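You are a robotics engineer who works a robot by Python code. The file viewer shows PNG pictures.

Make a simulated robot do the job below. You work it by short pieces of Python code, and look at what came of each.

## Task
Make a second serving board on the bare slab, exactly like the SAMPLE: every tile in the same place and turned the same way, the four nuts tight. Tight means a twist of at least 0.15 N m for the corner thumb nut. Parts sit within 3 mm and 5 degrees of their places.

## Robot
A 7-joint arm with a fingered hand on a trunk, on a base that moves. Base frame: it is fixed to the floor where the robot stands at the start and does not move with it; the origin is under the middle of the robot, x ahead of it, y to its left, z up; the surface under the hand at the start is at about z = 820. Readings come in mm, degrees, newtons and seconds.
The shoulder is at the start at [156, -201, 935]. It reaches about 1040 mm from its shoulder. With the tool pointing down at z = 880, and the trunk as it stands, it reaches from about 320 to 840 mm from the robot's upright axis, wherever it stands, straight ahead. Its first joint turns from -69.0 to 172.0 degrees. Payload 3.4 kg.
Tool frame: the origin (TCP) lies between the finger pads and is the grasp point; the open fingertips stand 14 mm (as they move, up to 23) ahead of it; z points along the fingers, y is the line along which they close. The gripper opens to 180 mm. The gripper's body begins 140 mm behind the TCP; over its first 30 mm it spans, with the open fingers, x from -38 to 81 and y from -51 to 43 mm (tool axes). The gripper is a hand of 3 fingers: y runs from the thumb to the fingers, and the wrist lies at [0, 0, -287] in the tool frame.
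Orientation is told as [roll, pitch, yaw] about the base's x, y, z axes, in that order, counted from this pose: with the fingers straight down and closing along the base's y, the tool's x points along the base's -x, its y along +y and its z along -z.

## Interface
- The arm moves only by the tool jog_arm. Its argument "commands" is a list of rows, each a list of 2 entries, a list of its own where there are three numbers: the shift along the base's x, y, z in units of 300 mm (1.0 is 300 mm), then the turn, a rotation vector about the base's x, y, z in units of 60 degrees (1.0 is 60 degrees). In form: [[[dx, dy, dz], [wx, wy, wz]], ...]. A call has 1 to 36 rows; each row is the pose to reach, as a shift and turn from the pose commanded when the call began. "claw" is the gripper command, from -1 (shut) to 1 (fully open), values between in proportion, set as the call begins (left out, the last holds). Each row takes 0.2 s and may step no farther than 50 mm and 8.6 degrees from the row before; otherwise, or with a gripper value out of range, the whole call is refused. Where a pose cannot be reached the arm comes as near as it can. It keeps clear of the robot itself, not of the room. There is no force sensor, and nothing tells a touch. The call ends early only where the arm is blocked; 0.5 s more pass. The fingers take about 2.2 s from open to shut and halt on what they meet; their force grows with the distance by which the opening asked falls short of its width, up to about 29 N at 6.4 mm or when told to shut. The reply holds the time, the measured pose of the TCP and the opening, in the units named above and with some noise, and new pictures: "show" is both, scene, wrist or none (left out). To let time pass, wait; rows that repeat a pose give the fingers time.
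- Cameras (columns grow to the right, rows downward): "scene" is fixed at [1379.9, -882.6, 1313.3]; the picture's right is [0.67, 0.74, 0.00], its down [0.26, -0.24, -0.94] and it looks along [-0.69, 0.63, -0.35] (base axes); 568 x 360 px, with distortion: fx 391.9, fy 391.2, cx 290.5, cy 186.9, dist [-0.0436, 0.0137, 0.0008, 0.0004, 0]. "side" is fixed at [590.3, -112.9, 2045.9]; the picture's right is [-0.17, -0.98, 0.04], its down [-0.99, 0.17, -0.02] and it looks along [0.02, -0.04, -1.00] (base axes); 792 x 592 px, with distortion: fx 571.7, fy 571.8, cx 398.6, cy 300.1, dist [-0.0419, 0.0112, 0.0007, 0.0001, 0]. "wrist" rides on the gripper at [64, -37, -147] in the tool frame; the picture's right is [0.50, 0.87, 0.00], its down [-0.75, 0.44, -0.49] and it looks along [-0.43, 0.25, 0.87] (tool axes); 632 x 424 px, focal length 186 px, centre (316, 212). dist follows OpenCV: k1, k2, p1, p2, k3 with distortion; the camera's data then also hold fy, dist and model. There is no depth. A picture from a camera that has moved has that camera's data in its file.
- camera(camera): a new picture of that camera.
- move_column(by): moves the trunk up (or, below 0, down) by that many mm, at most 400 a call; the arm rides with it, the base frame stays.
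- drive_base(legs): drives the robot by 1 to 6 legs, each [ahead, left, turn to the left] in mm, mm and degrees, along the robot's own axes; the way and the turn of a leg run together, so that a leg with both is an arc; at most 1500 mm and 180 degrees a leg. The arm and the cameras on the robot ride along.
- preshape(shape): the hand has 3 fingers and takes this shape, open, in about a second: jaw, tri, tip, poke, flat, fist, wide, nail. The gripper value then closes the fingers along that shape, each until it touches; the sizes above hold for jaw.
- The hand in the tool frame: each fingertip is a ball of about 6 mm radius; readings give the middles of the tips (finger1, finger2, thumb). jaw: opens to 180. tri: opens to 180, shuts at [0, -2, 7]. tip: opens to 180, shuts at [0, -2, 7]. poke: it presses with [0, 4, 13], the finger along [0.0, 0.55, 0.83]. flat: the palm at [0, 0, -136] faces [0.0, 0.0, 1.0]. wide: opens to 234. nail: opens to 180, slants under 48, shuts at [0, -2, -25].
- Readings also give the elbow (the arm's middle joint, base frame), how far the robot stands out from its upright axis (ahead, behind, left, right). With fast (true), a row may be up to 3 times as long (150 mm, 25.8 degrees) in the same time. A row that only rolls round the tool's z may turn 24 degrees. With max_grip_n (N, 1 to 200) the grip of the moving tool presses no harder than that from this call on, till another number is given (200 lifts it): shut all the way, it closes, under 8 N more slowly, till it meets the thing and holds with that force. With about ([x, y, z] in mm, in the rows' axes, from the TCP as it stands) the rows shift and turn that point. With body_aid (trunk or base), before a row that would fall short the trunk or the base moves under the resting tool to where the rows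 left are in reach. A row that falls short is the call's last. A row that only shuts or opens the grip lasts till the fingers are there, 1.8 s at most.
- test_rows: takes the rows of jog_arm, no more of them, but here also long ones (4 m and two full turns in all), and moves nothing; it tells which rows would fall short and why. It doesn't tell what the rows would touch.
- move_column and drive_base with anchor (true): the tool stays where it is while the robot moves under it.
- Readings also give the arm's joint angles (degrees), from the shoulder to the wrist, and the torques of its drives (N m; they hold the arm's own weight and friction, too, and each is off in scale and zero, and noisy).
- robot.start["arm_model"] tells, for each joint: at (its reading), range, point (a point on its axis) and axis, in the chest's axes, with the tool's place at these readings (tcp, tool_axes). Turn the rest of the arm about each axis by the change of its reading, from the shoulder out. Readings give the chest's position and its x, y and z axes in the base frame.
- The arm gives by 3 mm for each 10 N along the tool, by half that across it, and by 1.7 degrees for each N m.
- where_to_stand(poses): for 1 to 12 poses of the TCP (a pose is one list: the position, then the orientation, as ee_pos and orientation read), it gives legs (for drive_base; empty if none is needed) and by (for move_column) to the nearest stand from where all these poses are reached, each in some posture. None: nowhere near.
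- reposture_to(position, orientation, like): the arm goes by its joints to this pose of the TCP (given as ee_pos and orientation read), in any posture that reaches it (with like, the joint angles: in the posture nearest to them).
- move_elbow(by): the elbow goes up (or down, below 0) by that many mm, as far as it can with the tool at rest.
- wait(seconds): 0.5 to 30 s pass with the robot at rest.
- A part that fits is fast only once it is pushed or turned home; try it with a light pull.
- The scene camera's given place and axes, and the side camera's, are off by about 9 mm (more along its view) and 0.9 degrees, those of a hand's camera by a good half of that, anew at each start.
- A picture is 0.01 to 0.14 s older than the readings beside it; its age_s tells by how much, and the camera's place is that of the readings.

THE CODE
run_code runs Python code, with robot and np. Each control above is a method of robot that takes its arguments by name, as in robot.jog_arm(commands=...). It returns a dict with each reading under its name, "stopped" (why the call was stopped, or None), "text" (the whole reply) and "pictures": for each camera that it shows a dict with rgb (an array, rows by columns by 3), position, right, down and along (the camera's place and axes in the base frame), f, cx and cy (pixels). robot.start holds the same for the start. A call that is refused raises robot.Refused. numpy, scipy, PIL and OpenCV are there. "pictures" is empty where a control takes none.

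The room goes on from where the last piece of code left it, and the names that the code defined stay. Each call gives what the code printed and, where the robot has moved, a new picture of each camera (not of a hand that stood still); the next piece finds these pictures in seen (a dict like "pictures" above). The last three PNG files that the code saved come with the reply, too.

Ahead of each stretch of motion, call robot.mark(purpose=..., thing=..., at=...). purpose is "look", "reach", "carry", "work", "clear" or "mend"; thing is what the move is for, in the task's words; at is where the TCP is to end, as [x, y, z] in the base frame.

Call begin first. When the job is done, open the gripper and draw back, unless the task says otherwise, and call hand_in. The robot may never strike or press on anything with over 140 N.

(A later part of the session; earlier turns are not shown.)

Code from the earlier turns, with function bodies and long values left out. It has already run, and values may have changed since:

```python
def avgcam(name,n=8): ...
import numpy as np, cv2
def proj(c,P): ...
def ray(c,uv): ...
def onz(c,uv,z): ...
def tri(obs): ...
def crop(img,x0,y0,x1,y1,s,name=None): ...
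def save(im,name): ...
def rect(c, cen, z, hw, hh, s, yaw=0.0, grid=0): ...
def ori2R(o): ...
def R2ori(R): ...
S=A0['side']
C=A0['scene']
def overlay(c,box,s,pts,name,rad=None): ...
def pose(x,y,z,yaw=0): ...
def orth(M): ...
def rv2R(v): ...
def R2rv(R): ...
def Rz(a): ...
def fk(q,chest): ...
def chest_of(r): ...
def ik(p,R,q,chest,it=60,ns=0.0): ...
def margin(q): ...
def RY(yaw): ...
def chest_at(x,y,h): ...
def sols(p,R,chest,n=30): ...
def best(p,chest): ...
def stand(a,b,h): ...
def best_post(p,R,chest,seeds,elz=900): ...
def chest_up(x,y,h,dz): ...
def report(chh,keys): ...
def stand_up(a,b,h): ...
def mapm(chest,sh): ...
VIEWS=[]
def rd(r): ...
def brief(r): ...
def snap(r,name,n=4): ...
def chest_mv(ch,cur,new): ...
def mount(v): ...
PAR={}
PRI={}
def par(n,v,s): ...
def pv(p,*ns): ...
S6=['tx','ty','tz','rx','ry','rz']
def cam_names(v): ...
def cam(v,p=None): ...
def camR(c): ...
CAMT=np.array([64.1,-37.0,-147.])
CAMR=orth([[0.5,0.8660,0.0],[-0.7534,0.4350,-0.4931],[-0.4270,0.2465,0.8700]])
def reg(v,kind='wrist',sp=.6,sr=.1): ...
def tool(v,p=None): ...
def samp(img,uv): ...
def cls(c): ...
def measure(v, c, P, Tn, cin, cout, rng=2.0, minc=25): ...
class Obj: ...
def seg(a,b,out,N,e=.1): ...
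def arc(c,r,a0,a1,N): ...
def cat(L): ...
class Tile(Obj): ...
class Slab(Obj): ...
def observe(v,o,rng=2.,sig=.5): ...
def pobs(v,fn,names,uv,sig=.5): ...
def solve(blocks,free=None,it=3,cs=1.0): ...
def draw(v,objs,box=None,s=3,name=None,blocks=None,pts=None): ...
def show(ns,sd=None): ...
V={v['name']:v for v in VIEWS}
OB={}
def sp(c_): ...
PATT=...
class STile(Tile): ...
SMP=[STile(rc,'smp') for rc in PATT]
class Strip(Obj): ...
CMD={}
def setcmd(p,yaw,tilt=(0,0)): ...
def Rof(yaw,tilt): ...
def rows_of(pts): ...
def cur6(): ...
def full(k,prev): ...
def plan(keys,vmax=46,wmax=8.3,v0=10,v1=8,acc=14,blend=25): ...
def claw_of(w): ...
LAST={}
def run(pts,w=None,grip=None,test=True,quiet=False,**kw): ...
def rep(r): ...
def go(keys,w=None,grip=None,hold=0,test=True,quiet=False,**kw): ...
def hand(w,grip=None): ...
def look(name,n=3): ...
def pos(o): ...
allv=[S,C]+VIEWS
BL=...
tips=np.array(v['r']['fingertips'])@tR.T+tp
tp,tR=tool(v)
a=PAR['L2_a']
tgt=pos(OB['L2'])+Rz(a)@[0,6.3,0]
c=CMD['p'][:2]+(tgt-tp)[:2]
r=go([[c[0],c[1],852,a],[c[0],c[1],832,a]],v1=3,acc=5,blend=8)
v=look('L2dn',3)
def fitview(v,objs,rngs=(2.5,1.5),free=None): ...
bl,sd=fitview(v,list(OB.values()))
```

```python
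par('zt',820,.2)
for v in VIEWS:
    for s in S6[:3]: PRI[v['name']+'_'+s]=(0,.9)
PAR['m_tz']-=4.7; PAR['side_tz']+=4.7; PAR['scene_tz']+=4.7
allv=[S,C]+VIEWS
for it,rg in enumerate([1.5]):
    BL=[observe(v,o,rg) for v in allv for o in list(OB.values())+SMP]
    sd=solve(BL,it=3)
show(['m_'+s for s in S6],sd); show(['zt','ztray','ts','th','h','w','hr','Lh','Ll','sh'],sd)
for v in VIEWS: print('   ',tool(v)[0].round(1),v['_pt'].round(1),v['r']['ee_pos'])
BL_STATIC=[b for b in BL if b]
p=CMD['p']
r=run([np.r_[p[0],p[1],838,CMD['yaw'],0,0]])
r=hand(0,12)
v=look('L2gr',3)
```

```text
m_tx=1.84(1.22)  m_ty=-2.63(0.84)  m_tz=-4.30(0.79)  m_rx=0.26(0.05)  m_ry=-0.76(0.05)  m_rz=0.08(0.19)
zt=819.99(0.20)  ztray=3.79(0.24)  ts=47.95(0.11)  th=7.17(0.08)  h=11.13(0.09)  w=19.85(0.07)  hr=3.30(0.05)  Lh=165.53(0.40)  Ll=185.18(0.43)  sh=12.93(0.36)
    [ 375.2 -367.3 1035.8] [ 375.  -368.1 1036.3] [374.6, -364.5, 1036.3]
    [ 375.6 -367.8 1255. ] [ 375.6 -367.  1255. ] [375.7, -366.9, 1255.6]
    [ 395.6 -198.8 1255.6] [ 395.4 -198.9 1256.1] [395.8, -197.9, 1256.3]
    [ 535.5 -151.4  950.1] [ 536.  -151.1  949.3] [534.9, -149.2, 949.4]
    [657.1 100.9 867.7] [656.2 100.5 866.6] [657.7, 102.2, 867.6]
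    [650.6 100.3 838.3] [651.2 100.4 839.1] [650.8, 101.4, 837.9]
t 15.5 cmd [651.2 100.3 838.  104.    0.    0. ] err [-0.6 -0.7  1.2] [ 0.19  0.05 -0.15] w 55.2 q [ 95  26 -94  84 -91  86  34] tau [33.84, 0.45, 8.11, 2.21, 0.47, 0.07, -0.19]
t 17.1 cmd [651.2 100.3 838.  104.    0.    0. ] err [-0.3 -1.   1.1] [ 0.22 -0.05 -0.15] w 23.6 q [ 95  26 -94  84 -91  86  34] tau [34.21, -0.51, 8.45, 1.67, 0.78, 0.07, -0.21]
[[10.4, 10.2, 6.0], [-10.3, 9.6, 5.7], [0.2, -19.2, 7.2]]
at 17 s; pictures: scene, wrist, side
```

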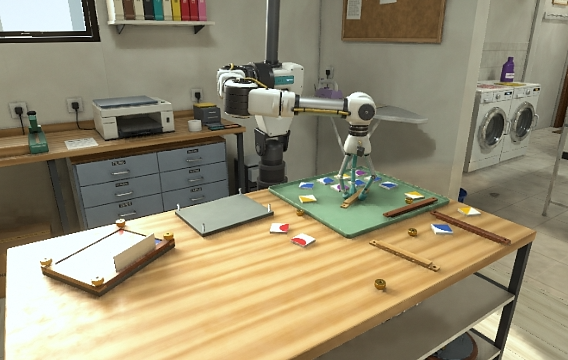

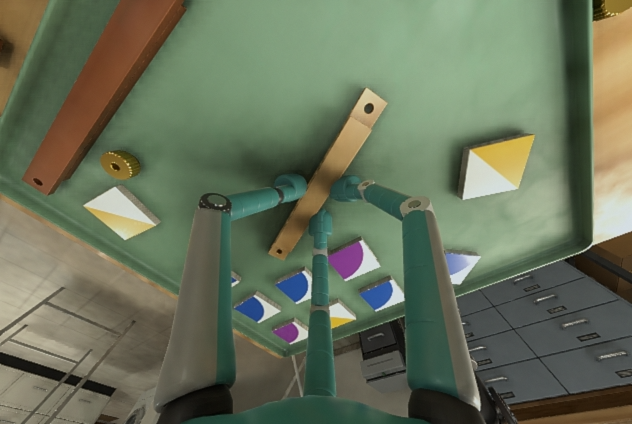

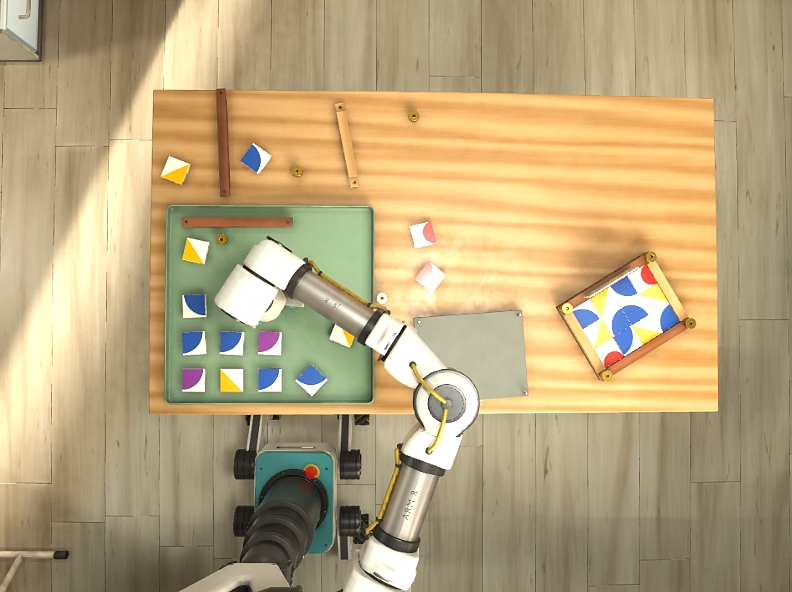

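```python
v=VIEWS[-1]
others=[o for k,o in OB.items() if k!='L2']
bl,sd=fitview(v,others); tp,tR=tool(v); print(tp.round(2),R2ori(tR).round(2))
H=Strip('L2h',0,-6,0,-15,held=True)
bl,sd=fitview(v,others+[H],(3,2,1.5),free=lambda n:n.startswith('L2h_')); show(['L2h_'+s for s in S6],sd)
tips=np.array(v['r']['fingertips'])@tR.T+tp
overlay(cam(v),(260,155,385,255),10,tips,'b.png',6)
draw(v,[H],(250,80,400,265),7,'a.png',bl);
```

```text
[651.46  99.25 839.41] [-1.3000e-01 -7.0000e-02  1.0381e+02]
L2h_tx=0.30(0.19)  L2h_ty=-4.79(0.32)  L2h_tz=-15.17(0.73)  L2h_rx=0.04(2.08)  L2h_ry=0.54(0.63)  L2h_rz=0.29(0.17)
at 17 s; pictures: b.png, a.png
```

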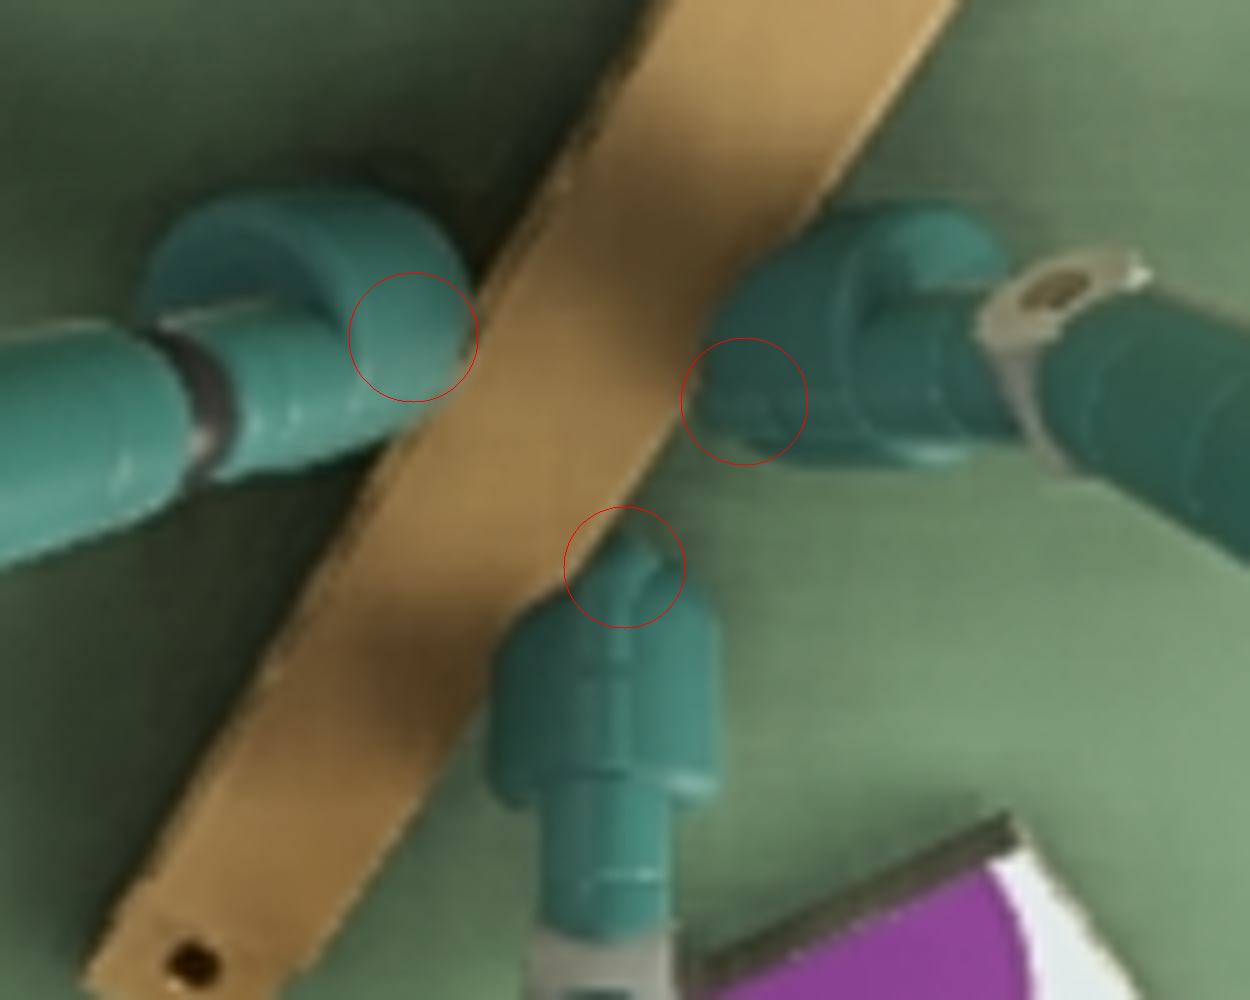

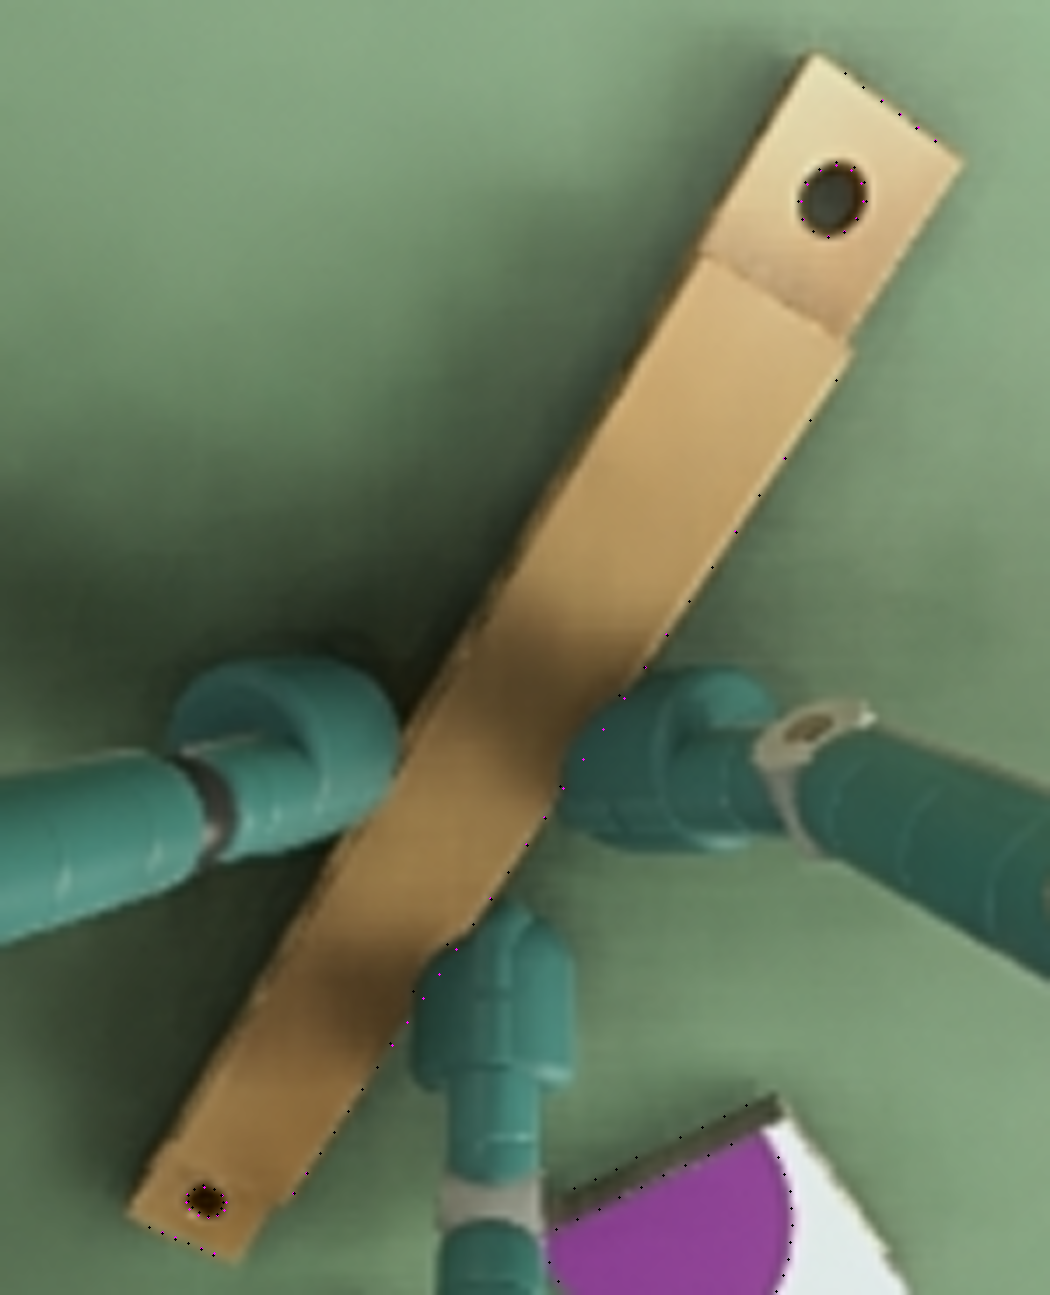

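```python
par('stx',82.8,.5); par('sty',107.1,.5); par('sth',26,3); par('str',2.7,.5)
def slabpt(x,y,z=0,p=None):
    p=PAR if p is None else p
    return np.array([p['slab_x'],p['slab_y'],p['zt']+p['sh']])+Rz(p['slab_a'])@[x,y,z]
SG={'RL':(1,1),'RR':(1,-1),'FL':(-1,1),'FR':(-1,-1)}
def stud(k,z=0,p=None):
    p=PAR if p is None else p
    return slabpt(SG[k][0]*p['stx'],SG[k][1]*p['sty'],z,p)
def studview(v,k,s=16,hw=14,zs=(0,10,20,30)):
    c=cam(v); u=proj(c,stud(k,13)); box=[int(u[0])-hw,int(u[1])-hw,int(u[0])+hw,int(u[1])+hw]
    if min(box)<0 or box[2]>v['rgb'].shape[1] or box[3]>v['rgb'].shape[0]: return np.zeros((2*hw*s,2*hw*s,3),np.uint8)
    im=crop(v['rgb'],*box,s).copy()
    for z in zs:
        P=arc(stud(k,z),PAR['str'],0,360,25)[0]; q=((proj(c,P)-box[:2])+.5)*s-.5
        cv2.polylines(im,[np.round(q).astype(np.int32)],True,(255,0,0),1)
    return im
rows=[np.hstack([studview(v,k,16,11) for k in SG]) for v in (C,V['start'],V['pass1'],S)]
save(np.vstack(rows),'a.png')
```

```text
at 17 s; pictures: a.png
```

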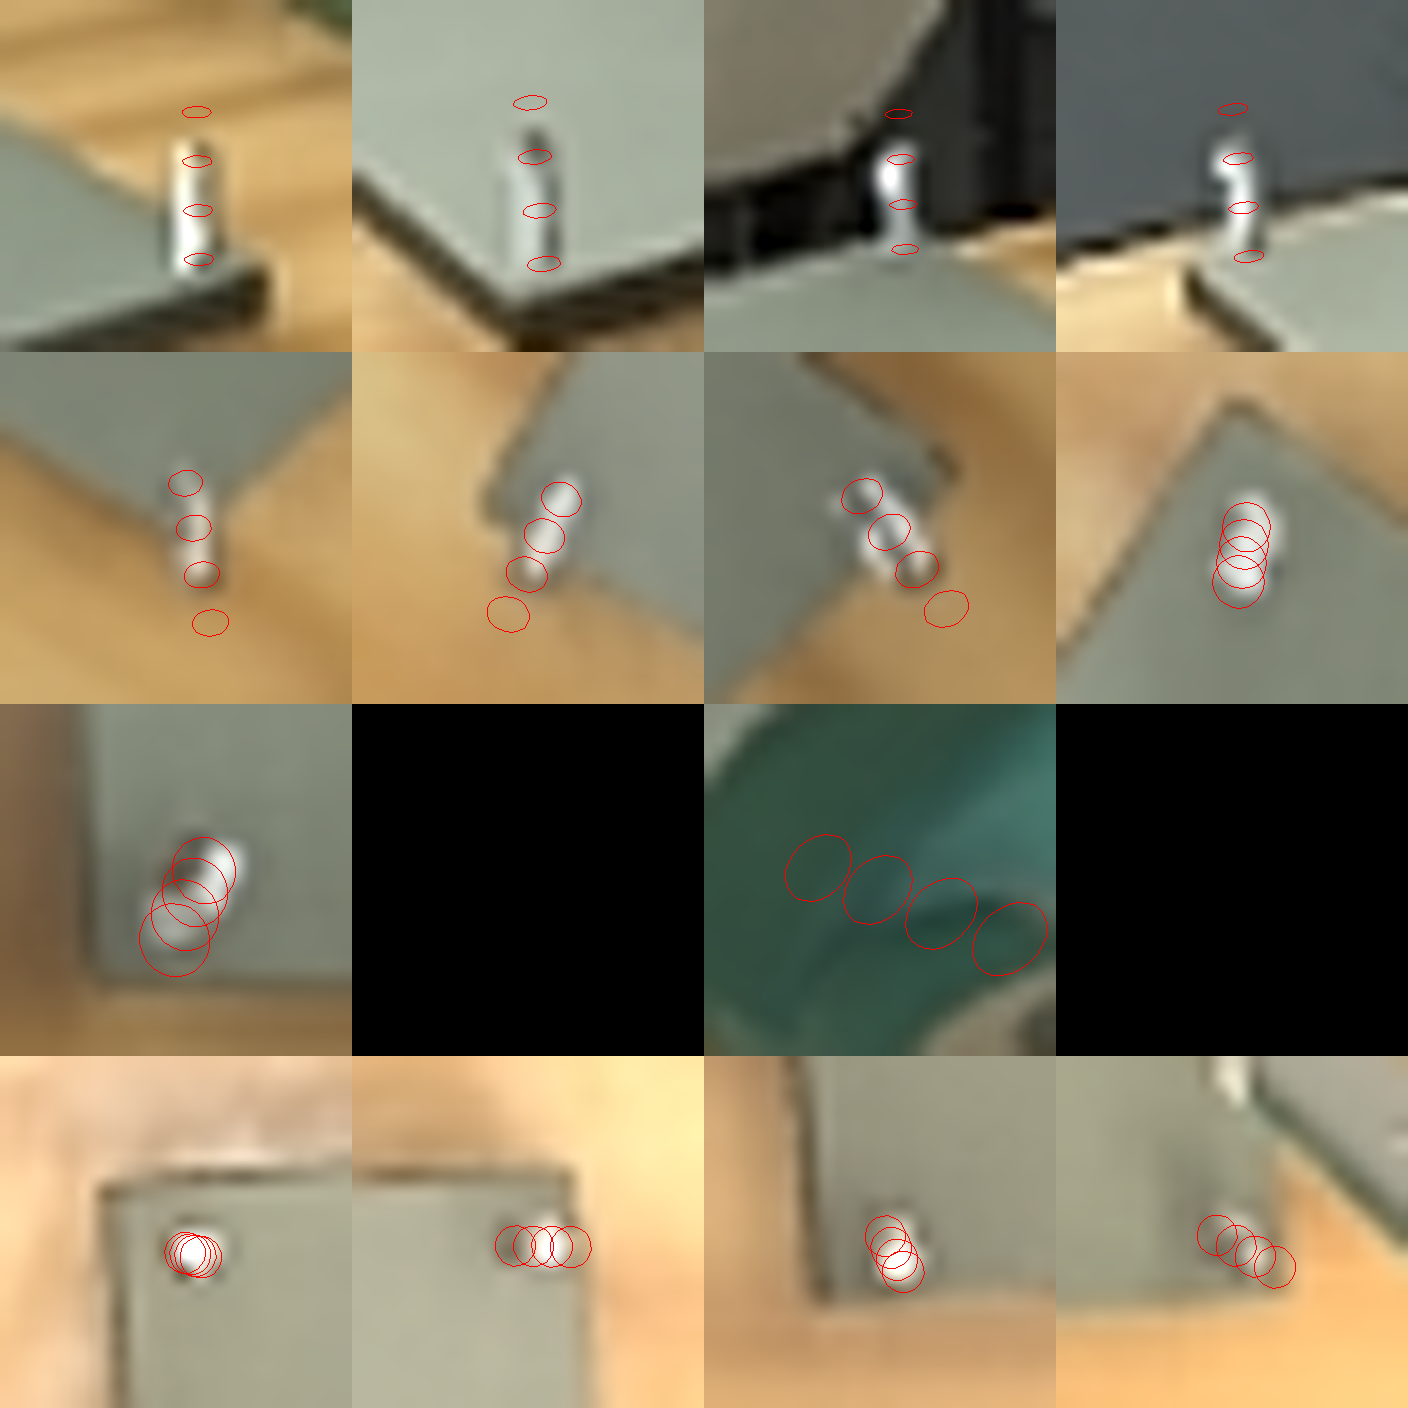

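```python
import itertools
chA=chest_of(LAST['r'])
def yawc(p,ch,q0=(100,45,-95,95,-85,85,0)):
    q,e,_=ik(np.array(p,float),RY(110),np.array(q0,float),ch,60,.1); return 110+q[6]
YC={k:yawc(pos(OB[k])+[0,0,20],chA) for k in OB if k[0] in 'BYR'}
print({k:(round(PAR[k+'_a']),round(YC[k])) for k in YC})
sa=PAR['slab_a']
def pickyaw(k,rc,py):
    y=py+PAR[k+'_a']-(sa+PATT[rc][1]); c=[y+360*i for i in(-2,-1,0,1,2) if abs(y+360*i-YC[k])<160]
    return min(c,key=lambda t:abs(t-py)) if c else None
for py,cols in ((sa,[0,1,2,3]),(sa+180,[3,2,1,0])):
    order=[(r_,c_) for r_ in (2,1,0) for c_ in cols]; tot=0; asg={}
    for col,ks,last in (('B',['B2','B3','B4','B5','B6'],['B1']),('Y',['Y2','Y3','Y4'],['Y1']),('R',['R1','R2'],[])):
        sl=[rc for rc in order if PATT[rc][0]==col]; best=None
        for pm in itertools.permutations(ks):
            pm=list(pm)+last; ys=[pickyaw(k,rc,py) for k,rc in zip(pm,sl)]
            cst=sum(1000 if y is None else max(abs(y-py),80) for y in ys)
            if best is None or cst<best[0]: best=(cst,pm,ys)
        tot+=best[0]; asg.update({rc:(k,None if y is None else round(y)) for rc,k,y in zip(sl,best[1],best[2])})
    print(round(py),round(tot),[(rc,asg[rc]) for rc in order])
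```

```text
{'Y1': (-211, 100), 'B1': (44, 96), 'Y2': (69, 119), 'B2': (-97, 144), 'B3': (-6, 157), 'B4': (-12, 155), 'Y4': (81, 168), 'B5': (-9, 163), 'B6': (-53, 155), 'Y3': (-122, 134), 'R1': (-85, 88), 'R2': (41, 98)}
-5 1976 [((2, 0), ('R1', 95)), ((2, 1), ('B2', 263)), ((2, 2), ('Y2', -21)), ((2, 3), ('B3', 174)), ((1, 0), ('Y3', 58)), ((1, 1), ('B4', 168)), ((1, 2), ('B6', 217)), ((1, 3), ('Y4', 171)), ((0, 0), ('B5', 261)), ((0, 1), ('Y1', 149)), ((0, 2), ('B1', 134)), ((0, 3), ('R2', 131))]
175 1227 [((2, 3), ('B2', 263)), ((2, 2), ('Y2', 159)), ((2, 1), ('B5', 171)), ((2, 0), ('R2', 41)), ((1, 3), ('Y3', 148)), ((1, 2), ('B3', 84)), ((1, 1), ('B6', 307)), ((1, 0), ('Y4', 81)), ((0, 3), ('R1', 185)), ((0, 2), ('B4', 258)), ((0, 1), ('Y1', -31)), ((0, 0), ('B1', 134))]
at 17 s; pictures: none, as the robot has not moved
```

```python
def tcp_for(H,target,ang,p=None):
    # TCP (camera-derived frame) that puts the held thing's origin at target with its x axis at ang
    d=pv(PAR,*[H.n+'_'+k for k in S6]); yaw=ang-d[5]
    return np.array(target)-Rz(yaw)@d[:3],yaw
tp,yaw=tcp_for(H,slabpt(0,-107.1,32),sa+180)
robot.mark(purpose='carry',thing='light strip',at=[float(x) for x in tcp_for(H,slabpt(0,-107.1,0),sa+180)[0]])
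off=Rz(sa)@[0,24,0]; p=CMD['p']
r=go([[p[0],p[1],900],[*(tp+off+Rz(sa)@[0,30,0])[:2],900,yaw],[*(tp+off),yaw]],v0=6,acc=10,v1=5,blend=40)
v=look('L2h',4)
def fitheld(v,objs,H,rngs=(3,2,1.5),also=()):
    fr=lambda n:n.startswith(H.n+'_') or n.startswith(tuple(also)) if also else n.startswith(H.n+'_')
    return fitview(v,objs+[H],rngs,free=fr)
for s in S6[:3]: PRI[v['name']+'_'+s]=(0,.9)
del OB['L2']
bl,sd=fitheld(v,list(OB.values())+SMP,H); show(['L2h_'+s for s in S6],sd); print(tool(v)[0].round(2),R2ori(tool(v)[1]).round(2))
draw(v,[H,OB['slab']],(150,0,560,330),3,'a.png',bl)
save(np.hstack([studview(v,k,14,18,(0,20,24)) for k in ('RR','FR','RL')]),'b.png')
```

```text
t 21.0 cmd [ 456.  -372.3  880.1  174.4    0.     0. ] err [-0.4 -1.9 -0.6] [-0.11 -0.09  0.1 ] w 22.2 q [ 94  86 -87  90 -91  91 -90] tau [15.11, 0.23, 8.69, 1.44, 0.78, -0.03, -0.27]
L2h_tx=0.34(0.20)  L2h_ty=-4.93(0.37)  L2h_tz=-14.36(0.76)  L2h_rx=1.04(2.35)  L2h_ry=0.02(0.70)  L2h_rz=0.25(0.19)
[ 458.53 -373.77  879.18] [-1.0000e-02  2.2000e-01  1.7463e+02]
at 21 s; pictures: scene, wrist, side, a.png, b.png
```

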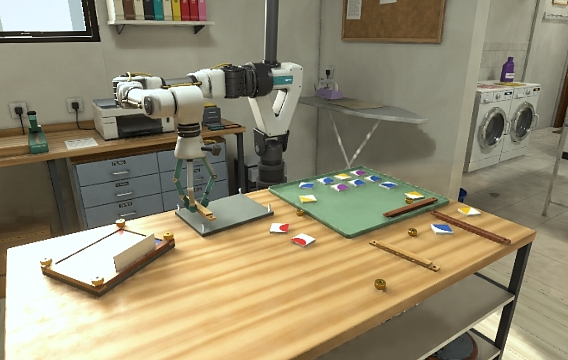

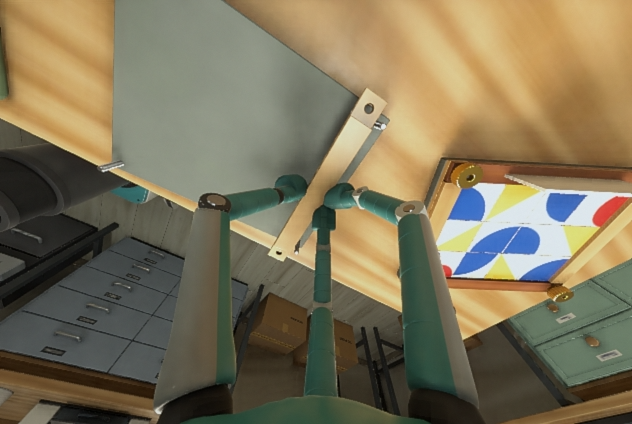

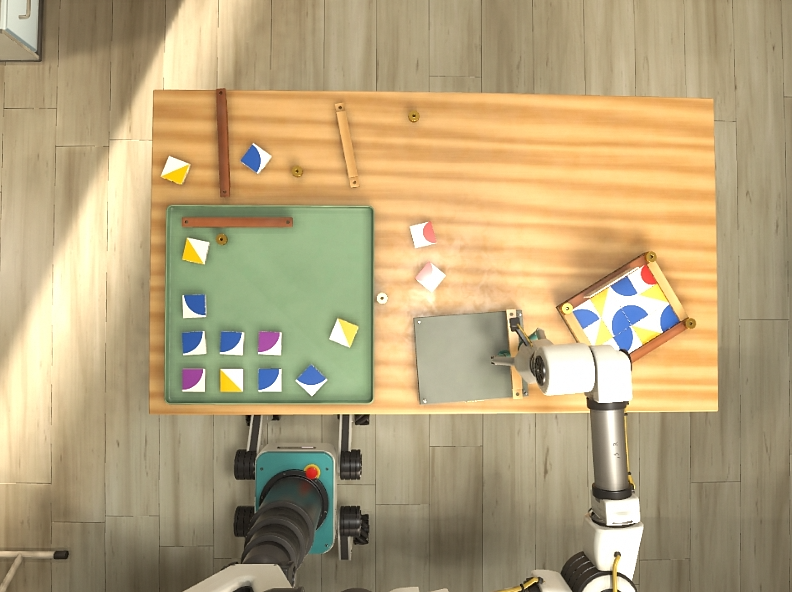

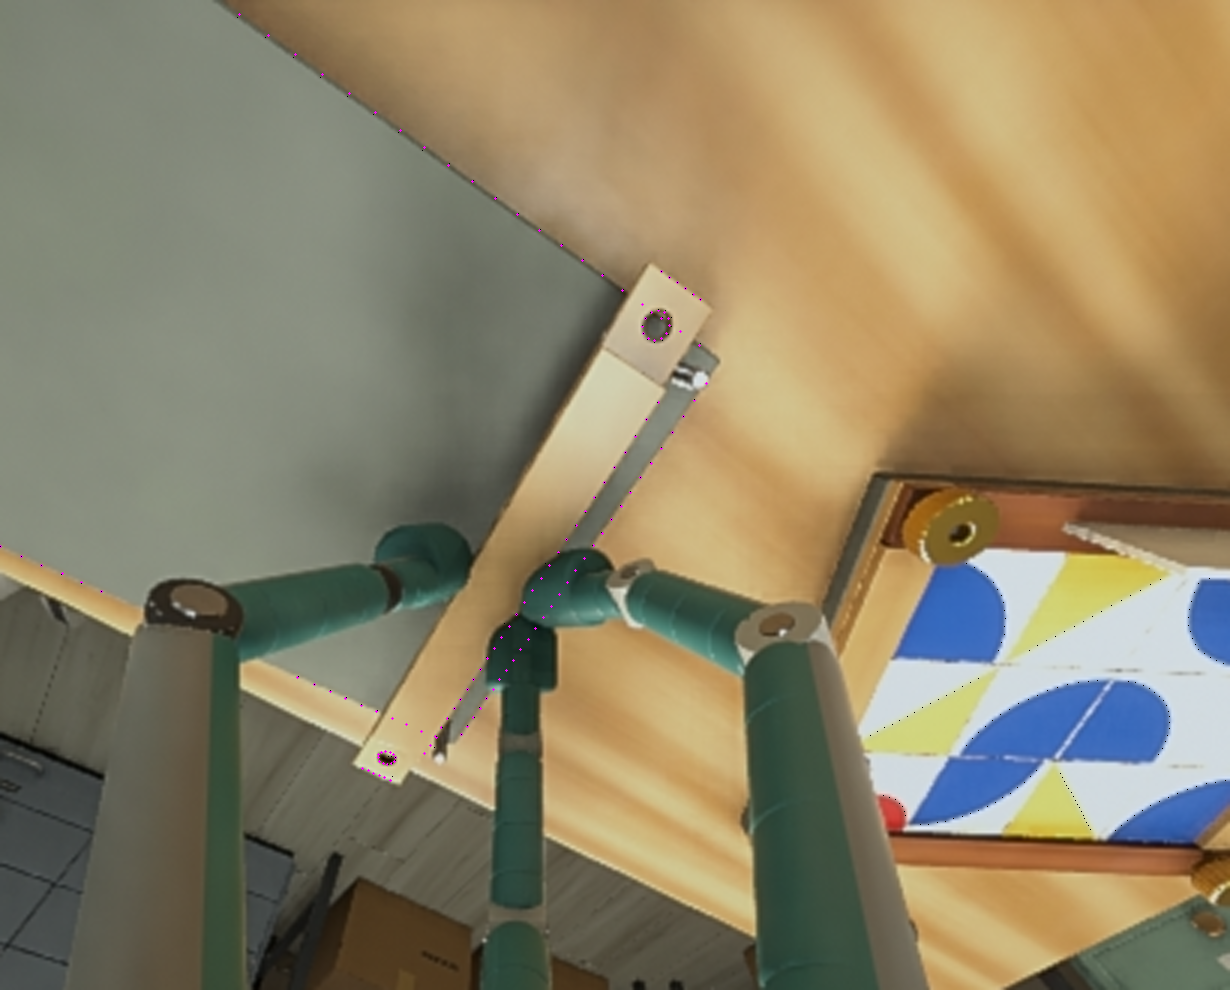

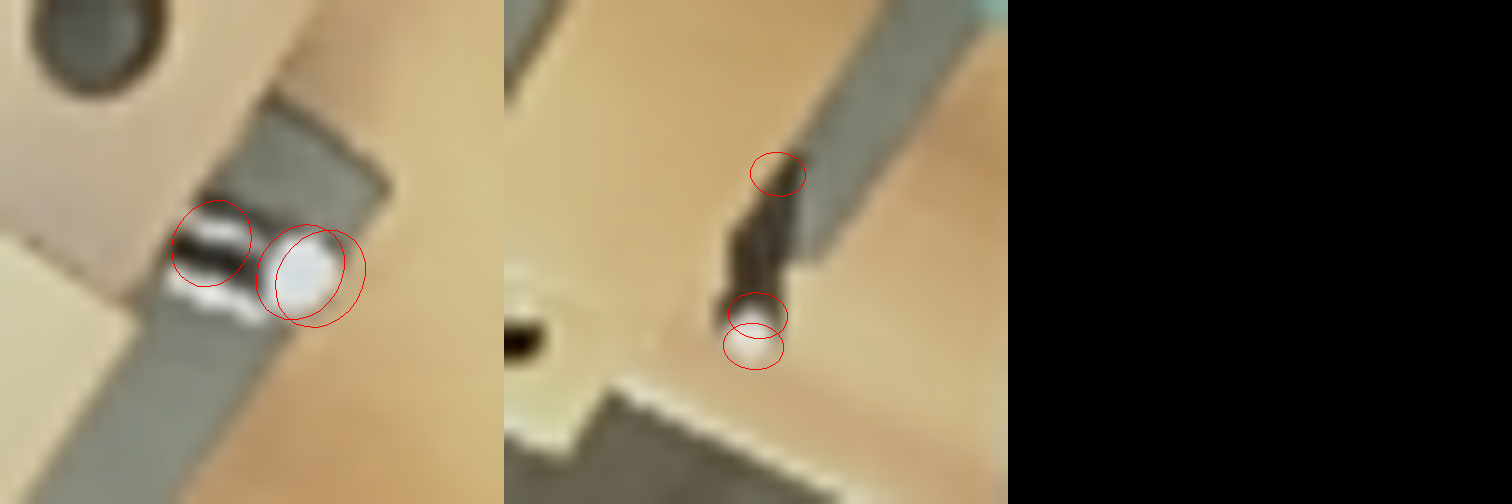

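```python
v=VIEWS[-1]; vH=v
def blob(v,uv,rad=4,thr=None):
    x0,y0=int(round(uv[0]))-rad-2,int(round(uv[1]))-rad-2; n=2*rad+5
    im=cv2.resize(v['_f'][y0:y0+n,x0:x0+n].min(2),None,fx=8,fy=8,interpolation=cv2.INTER_CUBIC)
    yy,xx=np.mgrid[:n*8,:n*8]; X=(xx+.5)/8-.5+x0; Y=(yy+.5)/8-.5+y0
    m=np.hypot(X-uv[0],Y-uv[1])<rad; mx=im[m].max(); t=mx-45 if thr is None else thr
    w=np.clip(im-t,0,20)*m
    return np.array([(X*w).sum(),(Y*w).sum()])/w.sum(), np.sqrt((w>0).sum()/64/np.pi), mx
ims=[]
for k,uv in (('RR',(382.6,126.2)),('FR',(296.1,251.8)),('FL',(101,168.5))):
    b=blob(v,uv,3); print(k,b, proj(cam(v),stud(k,23)))
    x,y=int(uv[0]),int(uv[1]); im=crop(v['rgb'],x-14,y-14,x+26,y+14,15).copy(); q=((b[0]-[x-14,y-14])+.5)*15-.5; cv2.circle(im,(int(q[0]),int(q[1])),2,(255,0,0),-1); ims.append(im)
save(np.hstack(ims),'a.png')
```

```text
RR (array([382.88087747, 126.15818991]), np.float64(2.4081545296992335), np.float32(225.7482)) [384.0262569  126.32564227]
FR (array([296.01692056, 252.55414037]), np.float64(1.403403869441083), np.float32(213.22522)) [296.40833516 252.70244228]
FL (array([102.66850364, 170.15422775]), np.float64(0.8133189609407185), np.float32(218.4412)) [ 98.68715172 168.0426993 ]
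at 21 s; pictures: a.png
```

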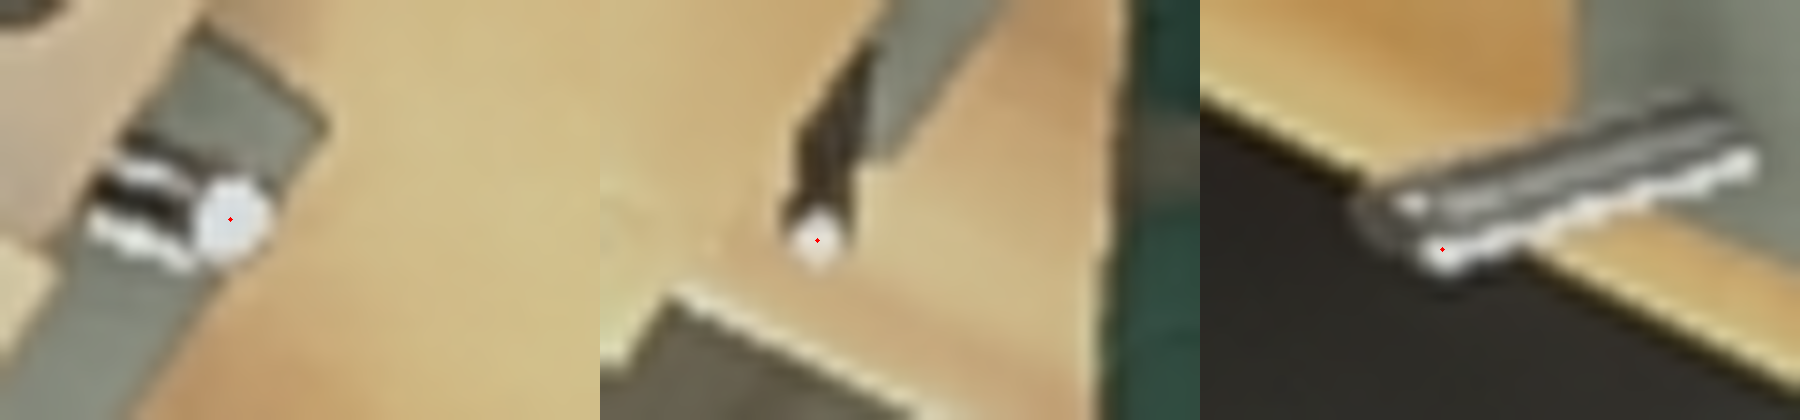

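```python
def reg(v,kind='wrist',sp=.8,sr=.08):
    v['kind']=kind; v['_R']=orth([v['right'],v['down'],v['along']]); v['_f']=v['rgb'].astype(np.float32)
    if kind=='wrist':
        Rt=v['_R'].T@CAMR; pt=np.array(v['position'])-Rt@CAMT
        v['_pt0']=pt
        Re=ori2R(v['r']['orientation']); v['_Rt']=rv2R(.5*R2rv(Re@Rt.T))@Rt; v['_pt']=(pt+np.array(v['r']['ee_pos']))/2
        for s in S6: par(v['name']+'_'+s,0,sp if s[0]=='t' else sr)
    return v
for v in VIEWS:
    tp,tR=tool(v); reg(v)
    for s,x in zip(S6,np.r_[tp-v['_pt'],np.degrees(R2rv(tR@v['_Rt'].T))]): PAR[v['name']+'_'+s]=x
SN=['slab_x','slab_y','slab_a','zt','sh','stx','sty','sth']
def studobs(v,k,uv,sig=.25): return pobs(v,lambda p:stud(k,p['sth'],p),SN,uv,sig)
par('stx',82.8,1); par('sty',107.1,1); par('sth',23,2); PAR['str']=3.
EXTRA=[studobs(vH,'RR',(382.88,126.16)),studobs(vH,'FR',(296.0,252.5)),studobs(vH,'FL',(98.9,168.3),.5),
 {'f':lambda p:np.array([(p['stx']-p['Lh']/2)/.03,(p['sty']-p['Dh']/2)/.03,(p['Dh']-p['Lh']-p['pitch'])/.1]),'names':['stx','sty','Lh','Dh','pitch'],'v':None,'o':None,'sig':1}]
L2s=Strip.__new__(Strip); L2s.n='L2';L2s.zs=['zt','ztray'];L2s.held=False;L2s.dark=False;L2s.shape=H.shape
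def allobs(rg):
    bl=[]
    for v in [S,C]+VIEWS:
        objs=list(OB.values())+SMP+([H] if v is vH else [] if v['name'].startswith('L2gr') else [L2s])
        bl+=[observe(v,o,rg) for o in objs]
    return [b for b in bl if b]
for rg in (2,1.5):
    BL=allobs(rg); sd=solve(BL+EXTRA,it=3)
for k in('m','side','scene'): show([k+'_'+s for s in S6],sd)
show(['zt','ztray','ts','th','tq','ti','tr','ty','sl','sw','sh','pitch','slab_x','slab_y','slab_a','stx','sty','sth'],sd)
show(['Ll','Dl','Lh','Dh','w','h','lap','hr'],sd); show(['L2h_'+s for s in S6],sd)
for v in VIEWS: print(v['name'],tool(v)[0].round(1),v['_pt0'].round(1),v['r']['ee_pos'],v.get('cmd',np.zeros(4))[:4].round(1),R2ori(tool(v)[1]).round(2))
print([b['f'](PAR).round(1) for b in EXTRA])
def inslab(P): return (np.array(P)-slabpt(0,0))@Rz(PAR['slab_a'])
print(inslab(H.holes(PAR,vH,0)).round(2))
```

```text
m_tx=3.11(0.46)  m_ty=-2.52(0.43)  m_tz=-4.51(0.52)  m_rx=0.30(0.03)  m_ry=-0.74(0.03)  m_rz=0.33(0.09)
side_tx=0.72(2.52)  side_ty=4.74(1.92)  side_tz=-0.43(1.39)  side_rx=0.19(0.09)  side_ry=0.18(0.12)  side_rz=-0.01(0.08)
scene_tx=-9.64(2.32)  scene_ty=7.00(1.91)  scene_tz=9.09(1.24)  scene_rx=-0.11(0.05)  scene_ry=-0.46(0.05)  scene_rz=-1.20(0.10)
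zt=819.97(0.20)  ztray=3.83(0.23)  ts=47.96(0.08)  th=7.15(0.07)  tq=43.37(0.26)  ti=0.09(0.20)  tr=23.18(0.18)  ty=0.21(0.03)  sl=232.27(0.34)  sw=183.60(0.30)  sh=13.03(0.33)  pitch=48.35(0.08)  slab_x=462.78(0.42)  slab_y=-284.49(0.39)  slab_a=-5.51(0.10)  stx=82.72(0.13)  sty=106.89(0.15)  sth=22.88(0.38)
Ll=185.12(0.30)  Dl=233.68(0.40)  Lh=165.45(0.26)  Dh=213.79(0.30)  w=19.83(0.05)  h=11.16(0.07)  lap=19.50(1.00)  hr=3.33(0.04)
L2h_tx=-0.92(0.47)  L2h_ty=-5.20(0.54)  L2h_tz=-14.17(0.85)  L2h_rx=1.11(2.36)  L2h_ry=-0.25(0.77)  L2h_rz=-0.09(0.22)
start [ 374.8 -366.6 1036. ] [ 375.  -368.1 1036.3] [374.6, -364.5, 1036.3] [0. 0. 0. 0.] [ 0.09  0.11 -0.02]
up [ 375.3 -367.1 1255.3] [ 375.6 -367.  1255. ] [375.7, -366.9, 1255.6] [0. 0. 0. 0.] [0.12 0.09 0.04]
drv [ 396.  -198.1 1255.7] [ 395.4 -198.9 1256.1] [395.8, -197.9, 1256.3] [0. 0. 0. 0.] [  0.09   0.09 -10.12]
pass1 [ 535.3 -150.4  950. ] [ 536.  -151.1  949.3] [534.9, -149.2, 949.4] [0. 0. 0. 0.] [ 0.25 -0.23 55.05]
L2pre1 [657.1 101.3 867.5] [656.2 100.5 866.6] [657.7, 102.2, 867.6] [657.  102.  866.  103.9] [-7.0000e-02 -1.2000e-01  1.0383e+02]
L2dn2 [650.5 100.7 838.1] [651.2 100.4 839.1] [650.8, 101.4, 837.9] [651.2 100.3 832.  104. ] [-2.0000e-01 -7.0000e-02  1.0376e+02]
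L2gr3 [651.4  99.7 839.3] [651.5  98.9 838. ] [650.9, 99.3, 839.1] [651.2 100.3 838.  104. ] [-1.1000e-01 -1.0000e-01  1.0379e+02]
L2h4 [ 456.2 -373.9  879.2] [ 456.1 -373.5  879.5] [455.6, -374.2, 879.5] [ 456.  -372.3  880.1  174.4] [-0.0000e+00  1.5000e-01  1.7454e+02]
[array([1.2, 0.2]), array([0.8, 0. ]), array([0.8, 0.4]), array([-0.1, -0.1, -0.1])]
[[-79.78 -84.38  32.2 ]
 [ 85.67 -84.47  31.93]]
at 21 s; pictures: none, as the robot has not moved
```

```python
BL_STATIC=BL
c=cam(vH); zt_=slabpt(0,0,PAR['sth'])[2]
sRR=inslab(onz(c,(382.88,126.16),zt_)); sFR=inslab(onz(c,(296.0,252.5),zt_)); print(sRR,sFR)
def align(hs,ss,dz):
    # hs, ss: two points each in slab frame; returns next command
    hs=np.array(hs)[:,:3]; ss=np.array(ss)[:,:2]
    if (hs[0,:2]-hs[1,:2])@(ss[0]-ss[1])<0: ss=ss[::-1]
    da=np.degrees(np.arctan2(*(ss[0]-ss[1])[::-1])-np.arctan2(*(hs[0,:2]-hs[1,:2])[::-1])); da=(da+180)%360-180
    d=np.r_[ss.mean(0)-hs[:,:2].mean(0),dz-hs[:,2].mean()]
    print('shift (slab axes)',d.round(2),'turn %.2f'%da)
    return [*(CMD['p']+Rz(PAR['slab_a'])@d),CMD['yaw']+da]
k=align(inslab(H.holes(PAR,vH,0)),[sRR,sFR],25.5)
k0=list(k); k0[2]+=4
r=go([k0,k],v0=6,acc=4,v1=3,blend=6)
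v=look('L2h',4)
bl,sd=fitheld(v,[OB['slab']]+SMP,H,(2,1.5)); show(['L2h_'+s for s in S6],sd); print(tool(v)[0].round(2),R2ori(tool(v)[1]).round(2))
print(inslab(H.holes(PAR,v,0)).round(2))
save(np.hstack([studview(v,k,20,14,(PAR['sth'],)) for k in ('RR','FR')]),'b.png')
```

```text
[  82.62667583 -106.63976669   22.88055414] [ -82.83672428 -106.67130367   22.88055414]
shift (slab axes) [ -3.05 -22.23  -6.56] turn 0.04
t 22.2 cmd [ 450.9 -394.2  873.5  174.4    0.     0. ] err [-0.2 -2.4 -0. ] [0.   0.   0.05] w 22.2 q [ 93  86 -87  88 -91  90 -94] tau [15.17, 1.09, 8.23, 1.51, 0.9, -0.07, -0.24]
L2h_tx=-1.49(0.29)  L2h_ty=-4.76(0.37)  L2h_tz=-15.49(0.76)  L2h_rx=2.87(2.30)  L2h_ry=-2.83(0.86)  L2h_rz=-0.85(0.24)
[ 450.72 -394.87  873.39] [-6.0000e-02  6.0000e-02  1.7451e+02]
[[ -82.51 -104.95   28.92]
 [  82.72 -107.54   20.9 ]]
at 22 s; pictures: scene, wrist, side, b.png
```

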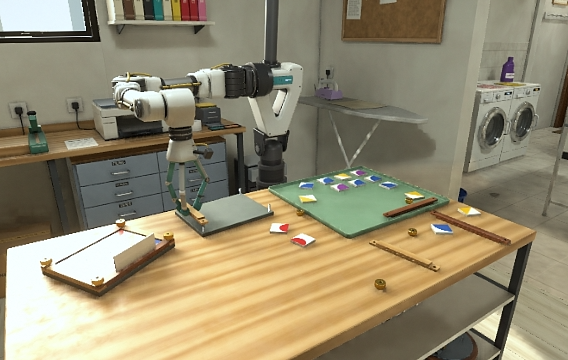

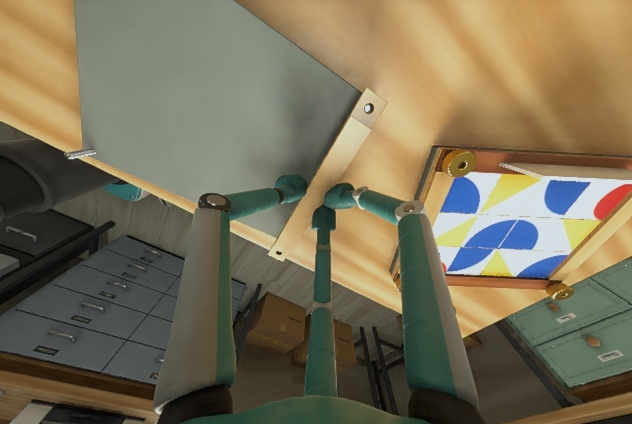

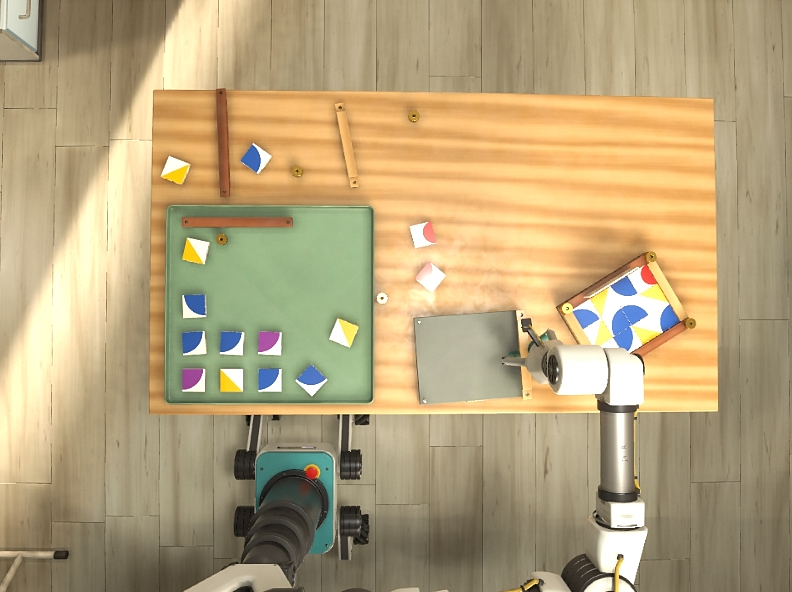

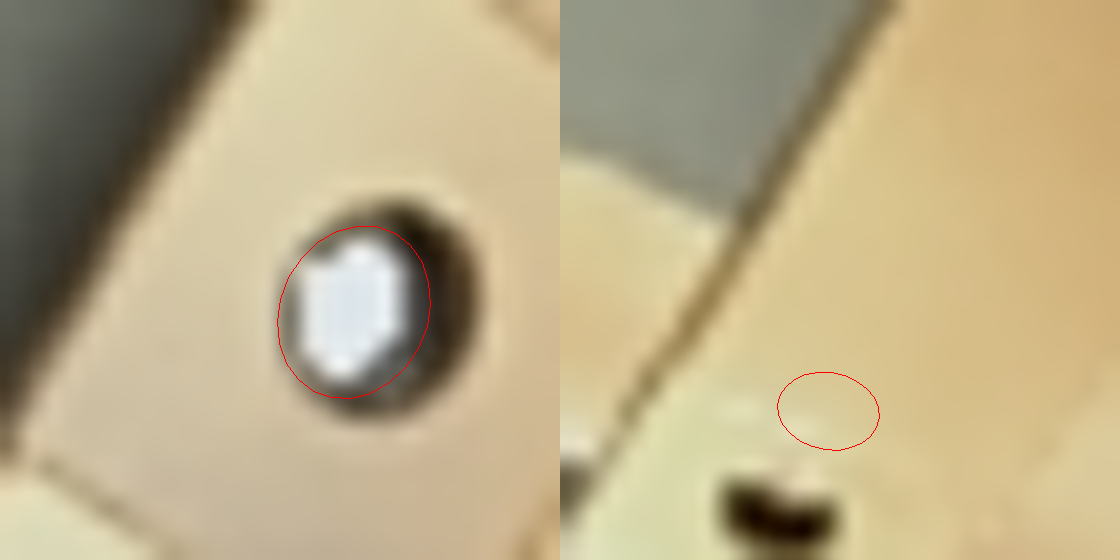

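```python
for s,x in zip(S6,[-.92,-5.2,-14.17,1.11,-.25,-.09]): PAR['L2h_'+s]=x
v=VIEWS[-1]
bl,sd=fitview(v,[OB['slab']]+SMP,(2,1.5)); print(tool(v)[0].round(2),R2ori(tool(v)[1]).round(2))
print(inslab(H.holes(PAR,v,0)).round(2))
a=[draw(x,[H],(350,80,395,135),12) for x in (V['L2gr3'],vH,v)]; b=[draw(x,[H],(258,225,303,270),12) for x in (V['L2gr3'],vH,v)]
save(np.vstack([np.hstack(a),np.hstack(b)]),'a.png')
print(blob(v,(367.5,108.5),3),proj(cam(v),stud('RR',PAR['sth'])))
```

```text
[ 450.72 -394.87  873.39] [-6.0000e-02  6.0000e-02  1.7451e+02]
[[ -83.19 -105.7    26.51]
 [  82.25 -105.91   25.95]]
(array([366.98831293, 108.11101041]), np.float64(2.5211605541362436), np.float32(241.28424)) [367.205361   108.16047293]
at 22 s; pictures: a.png
```

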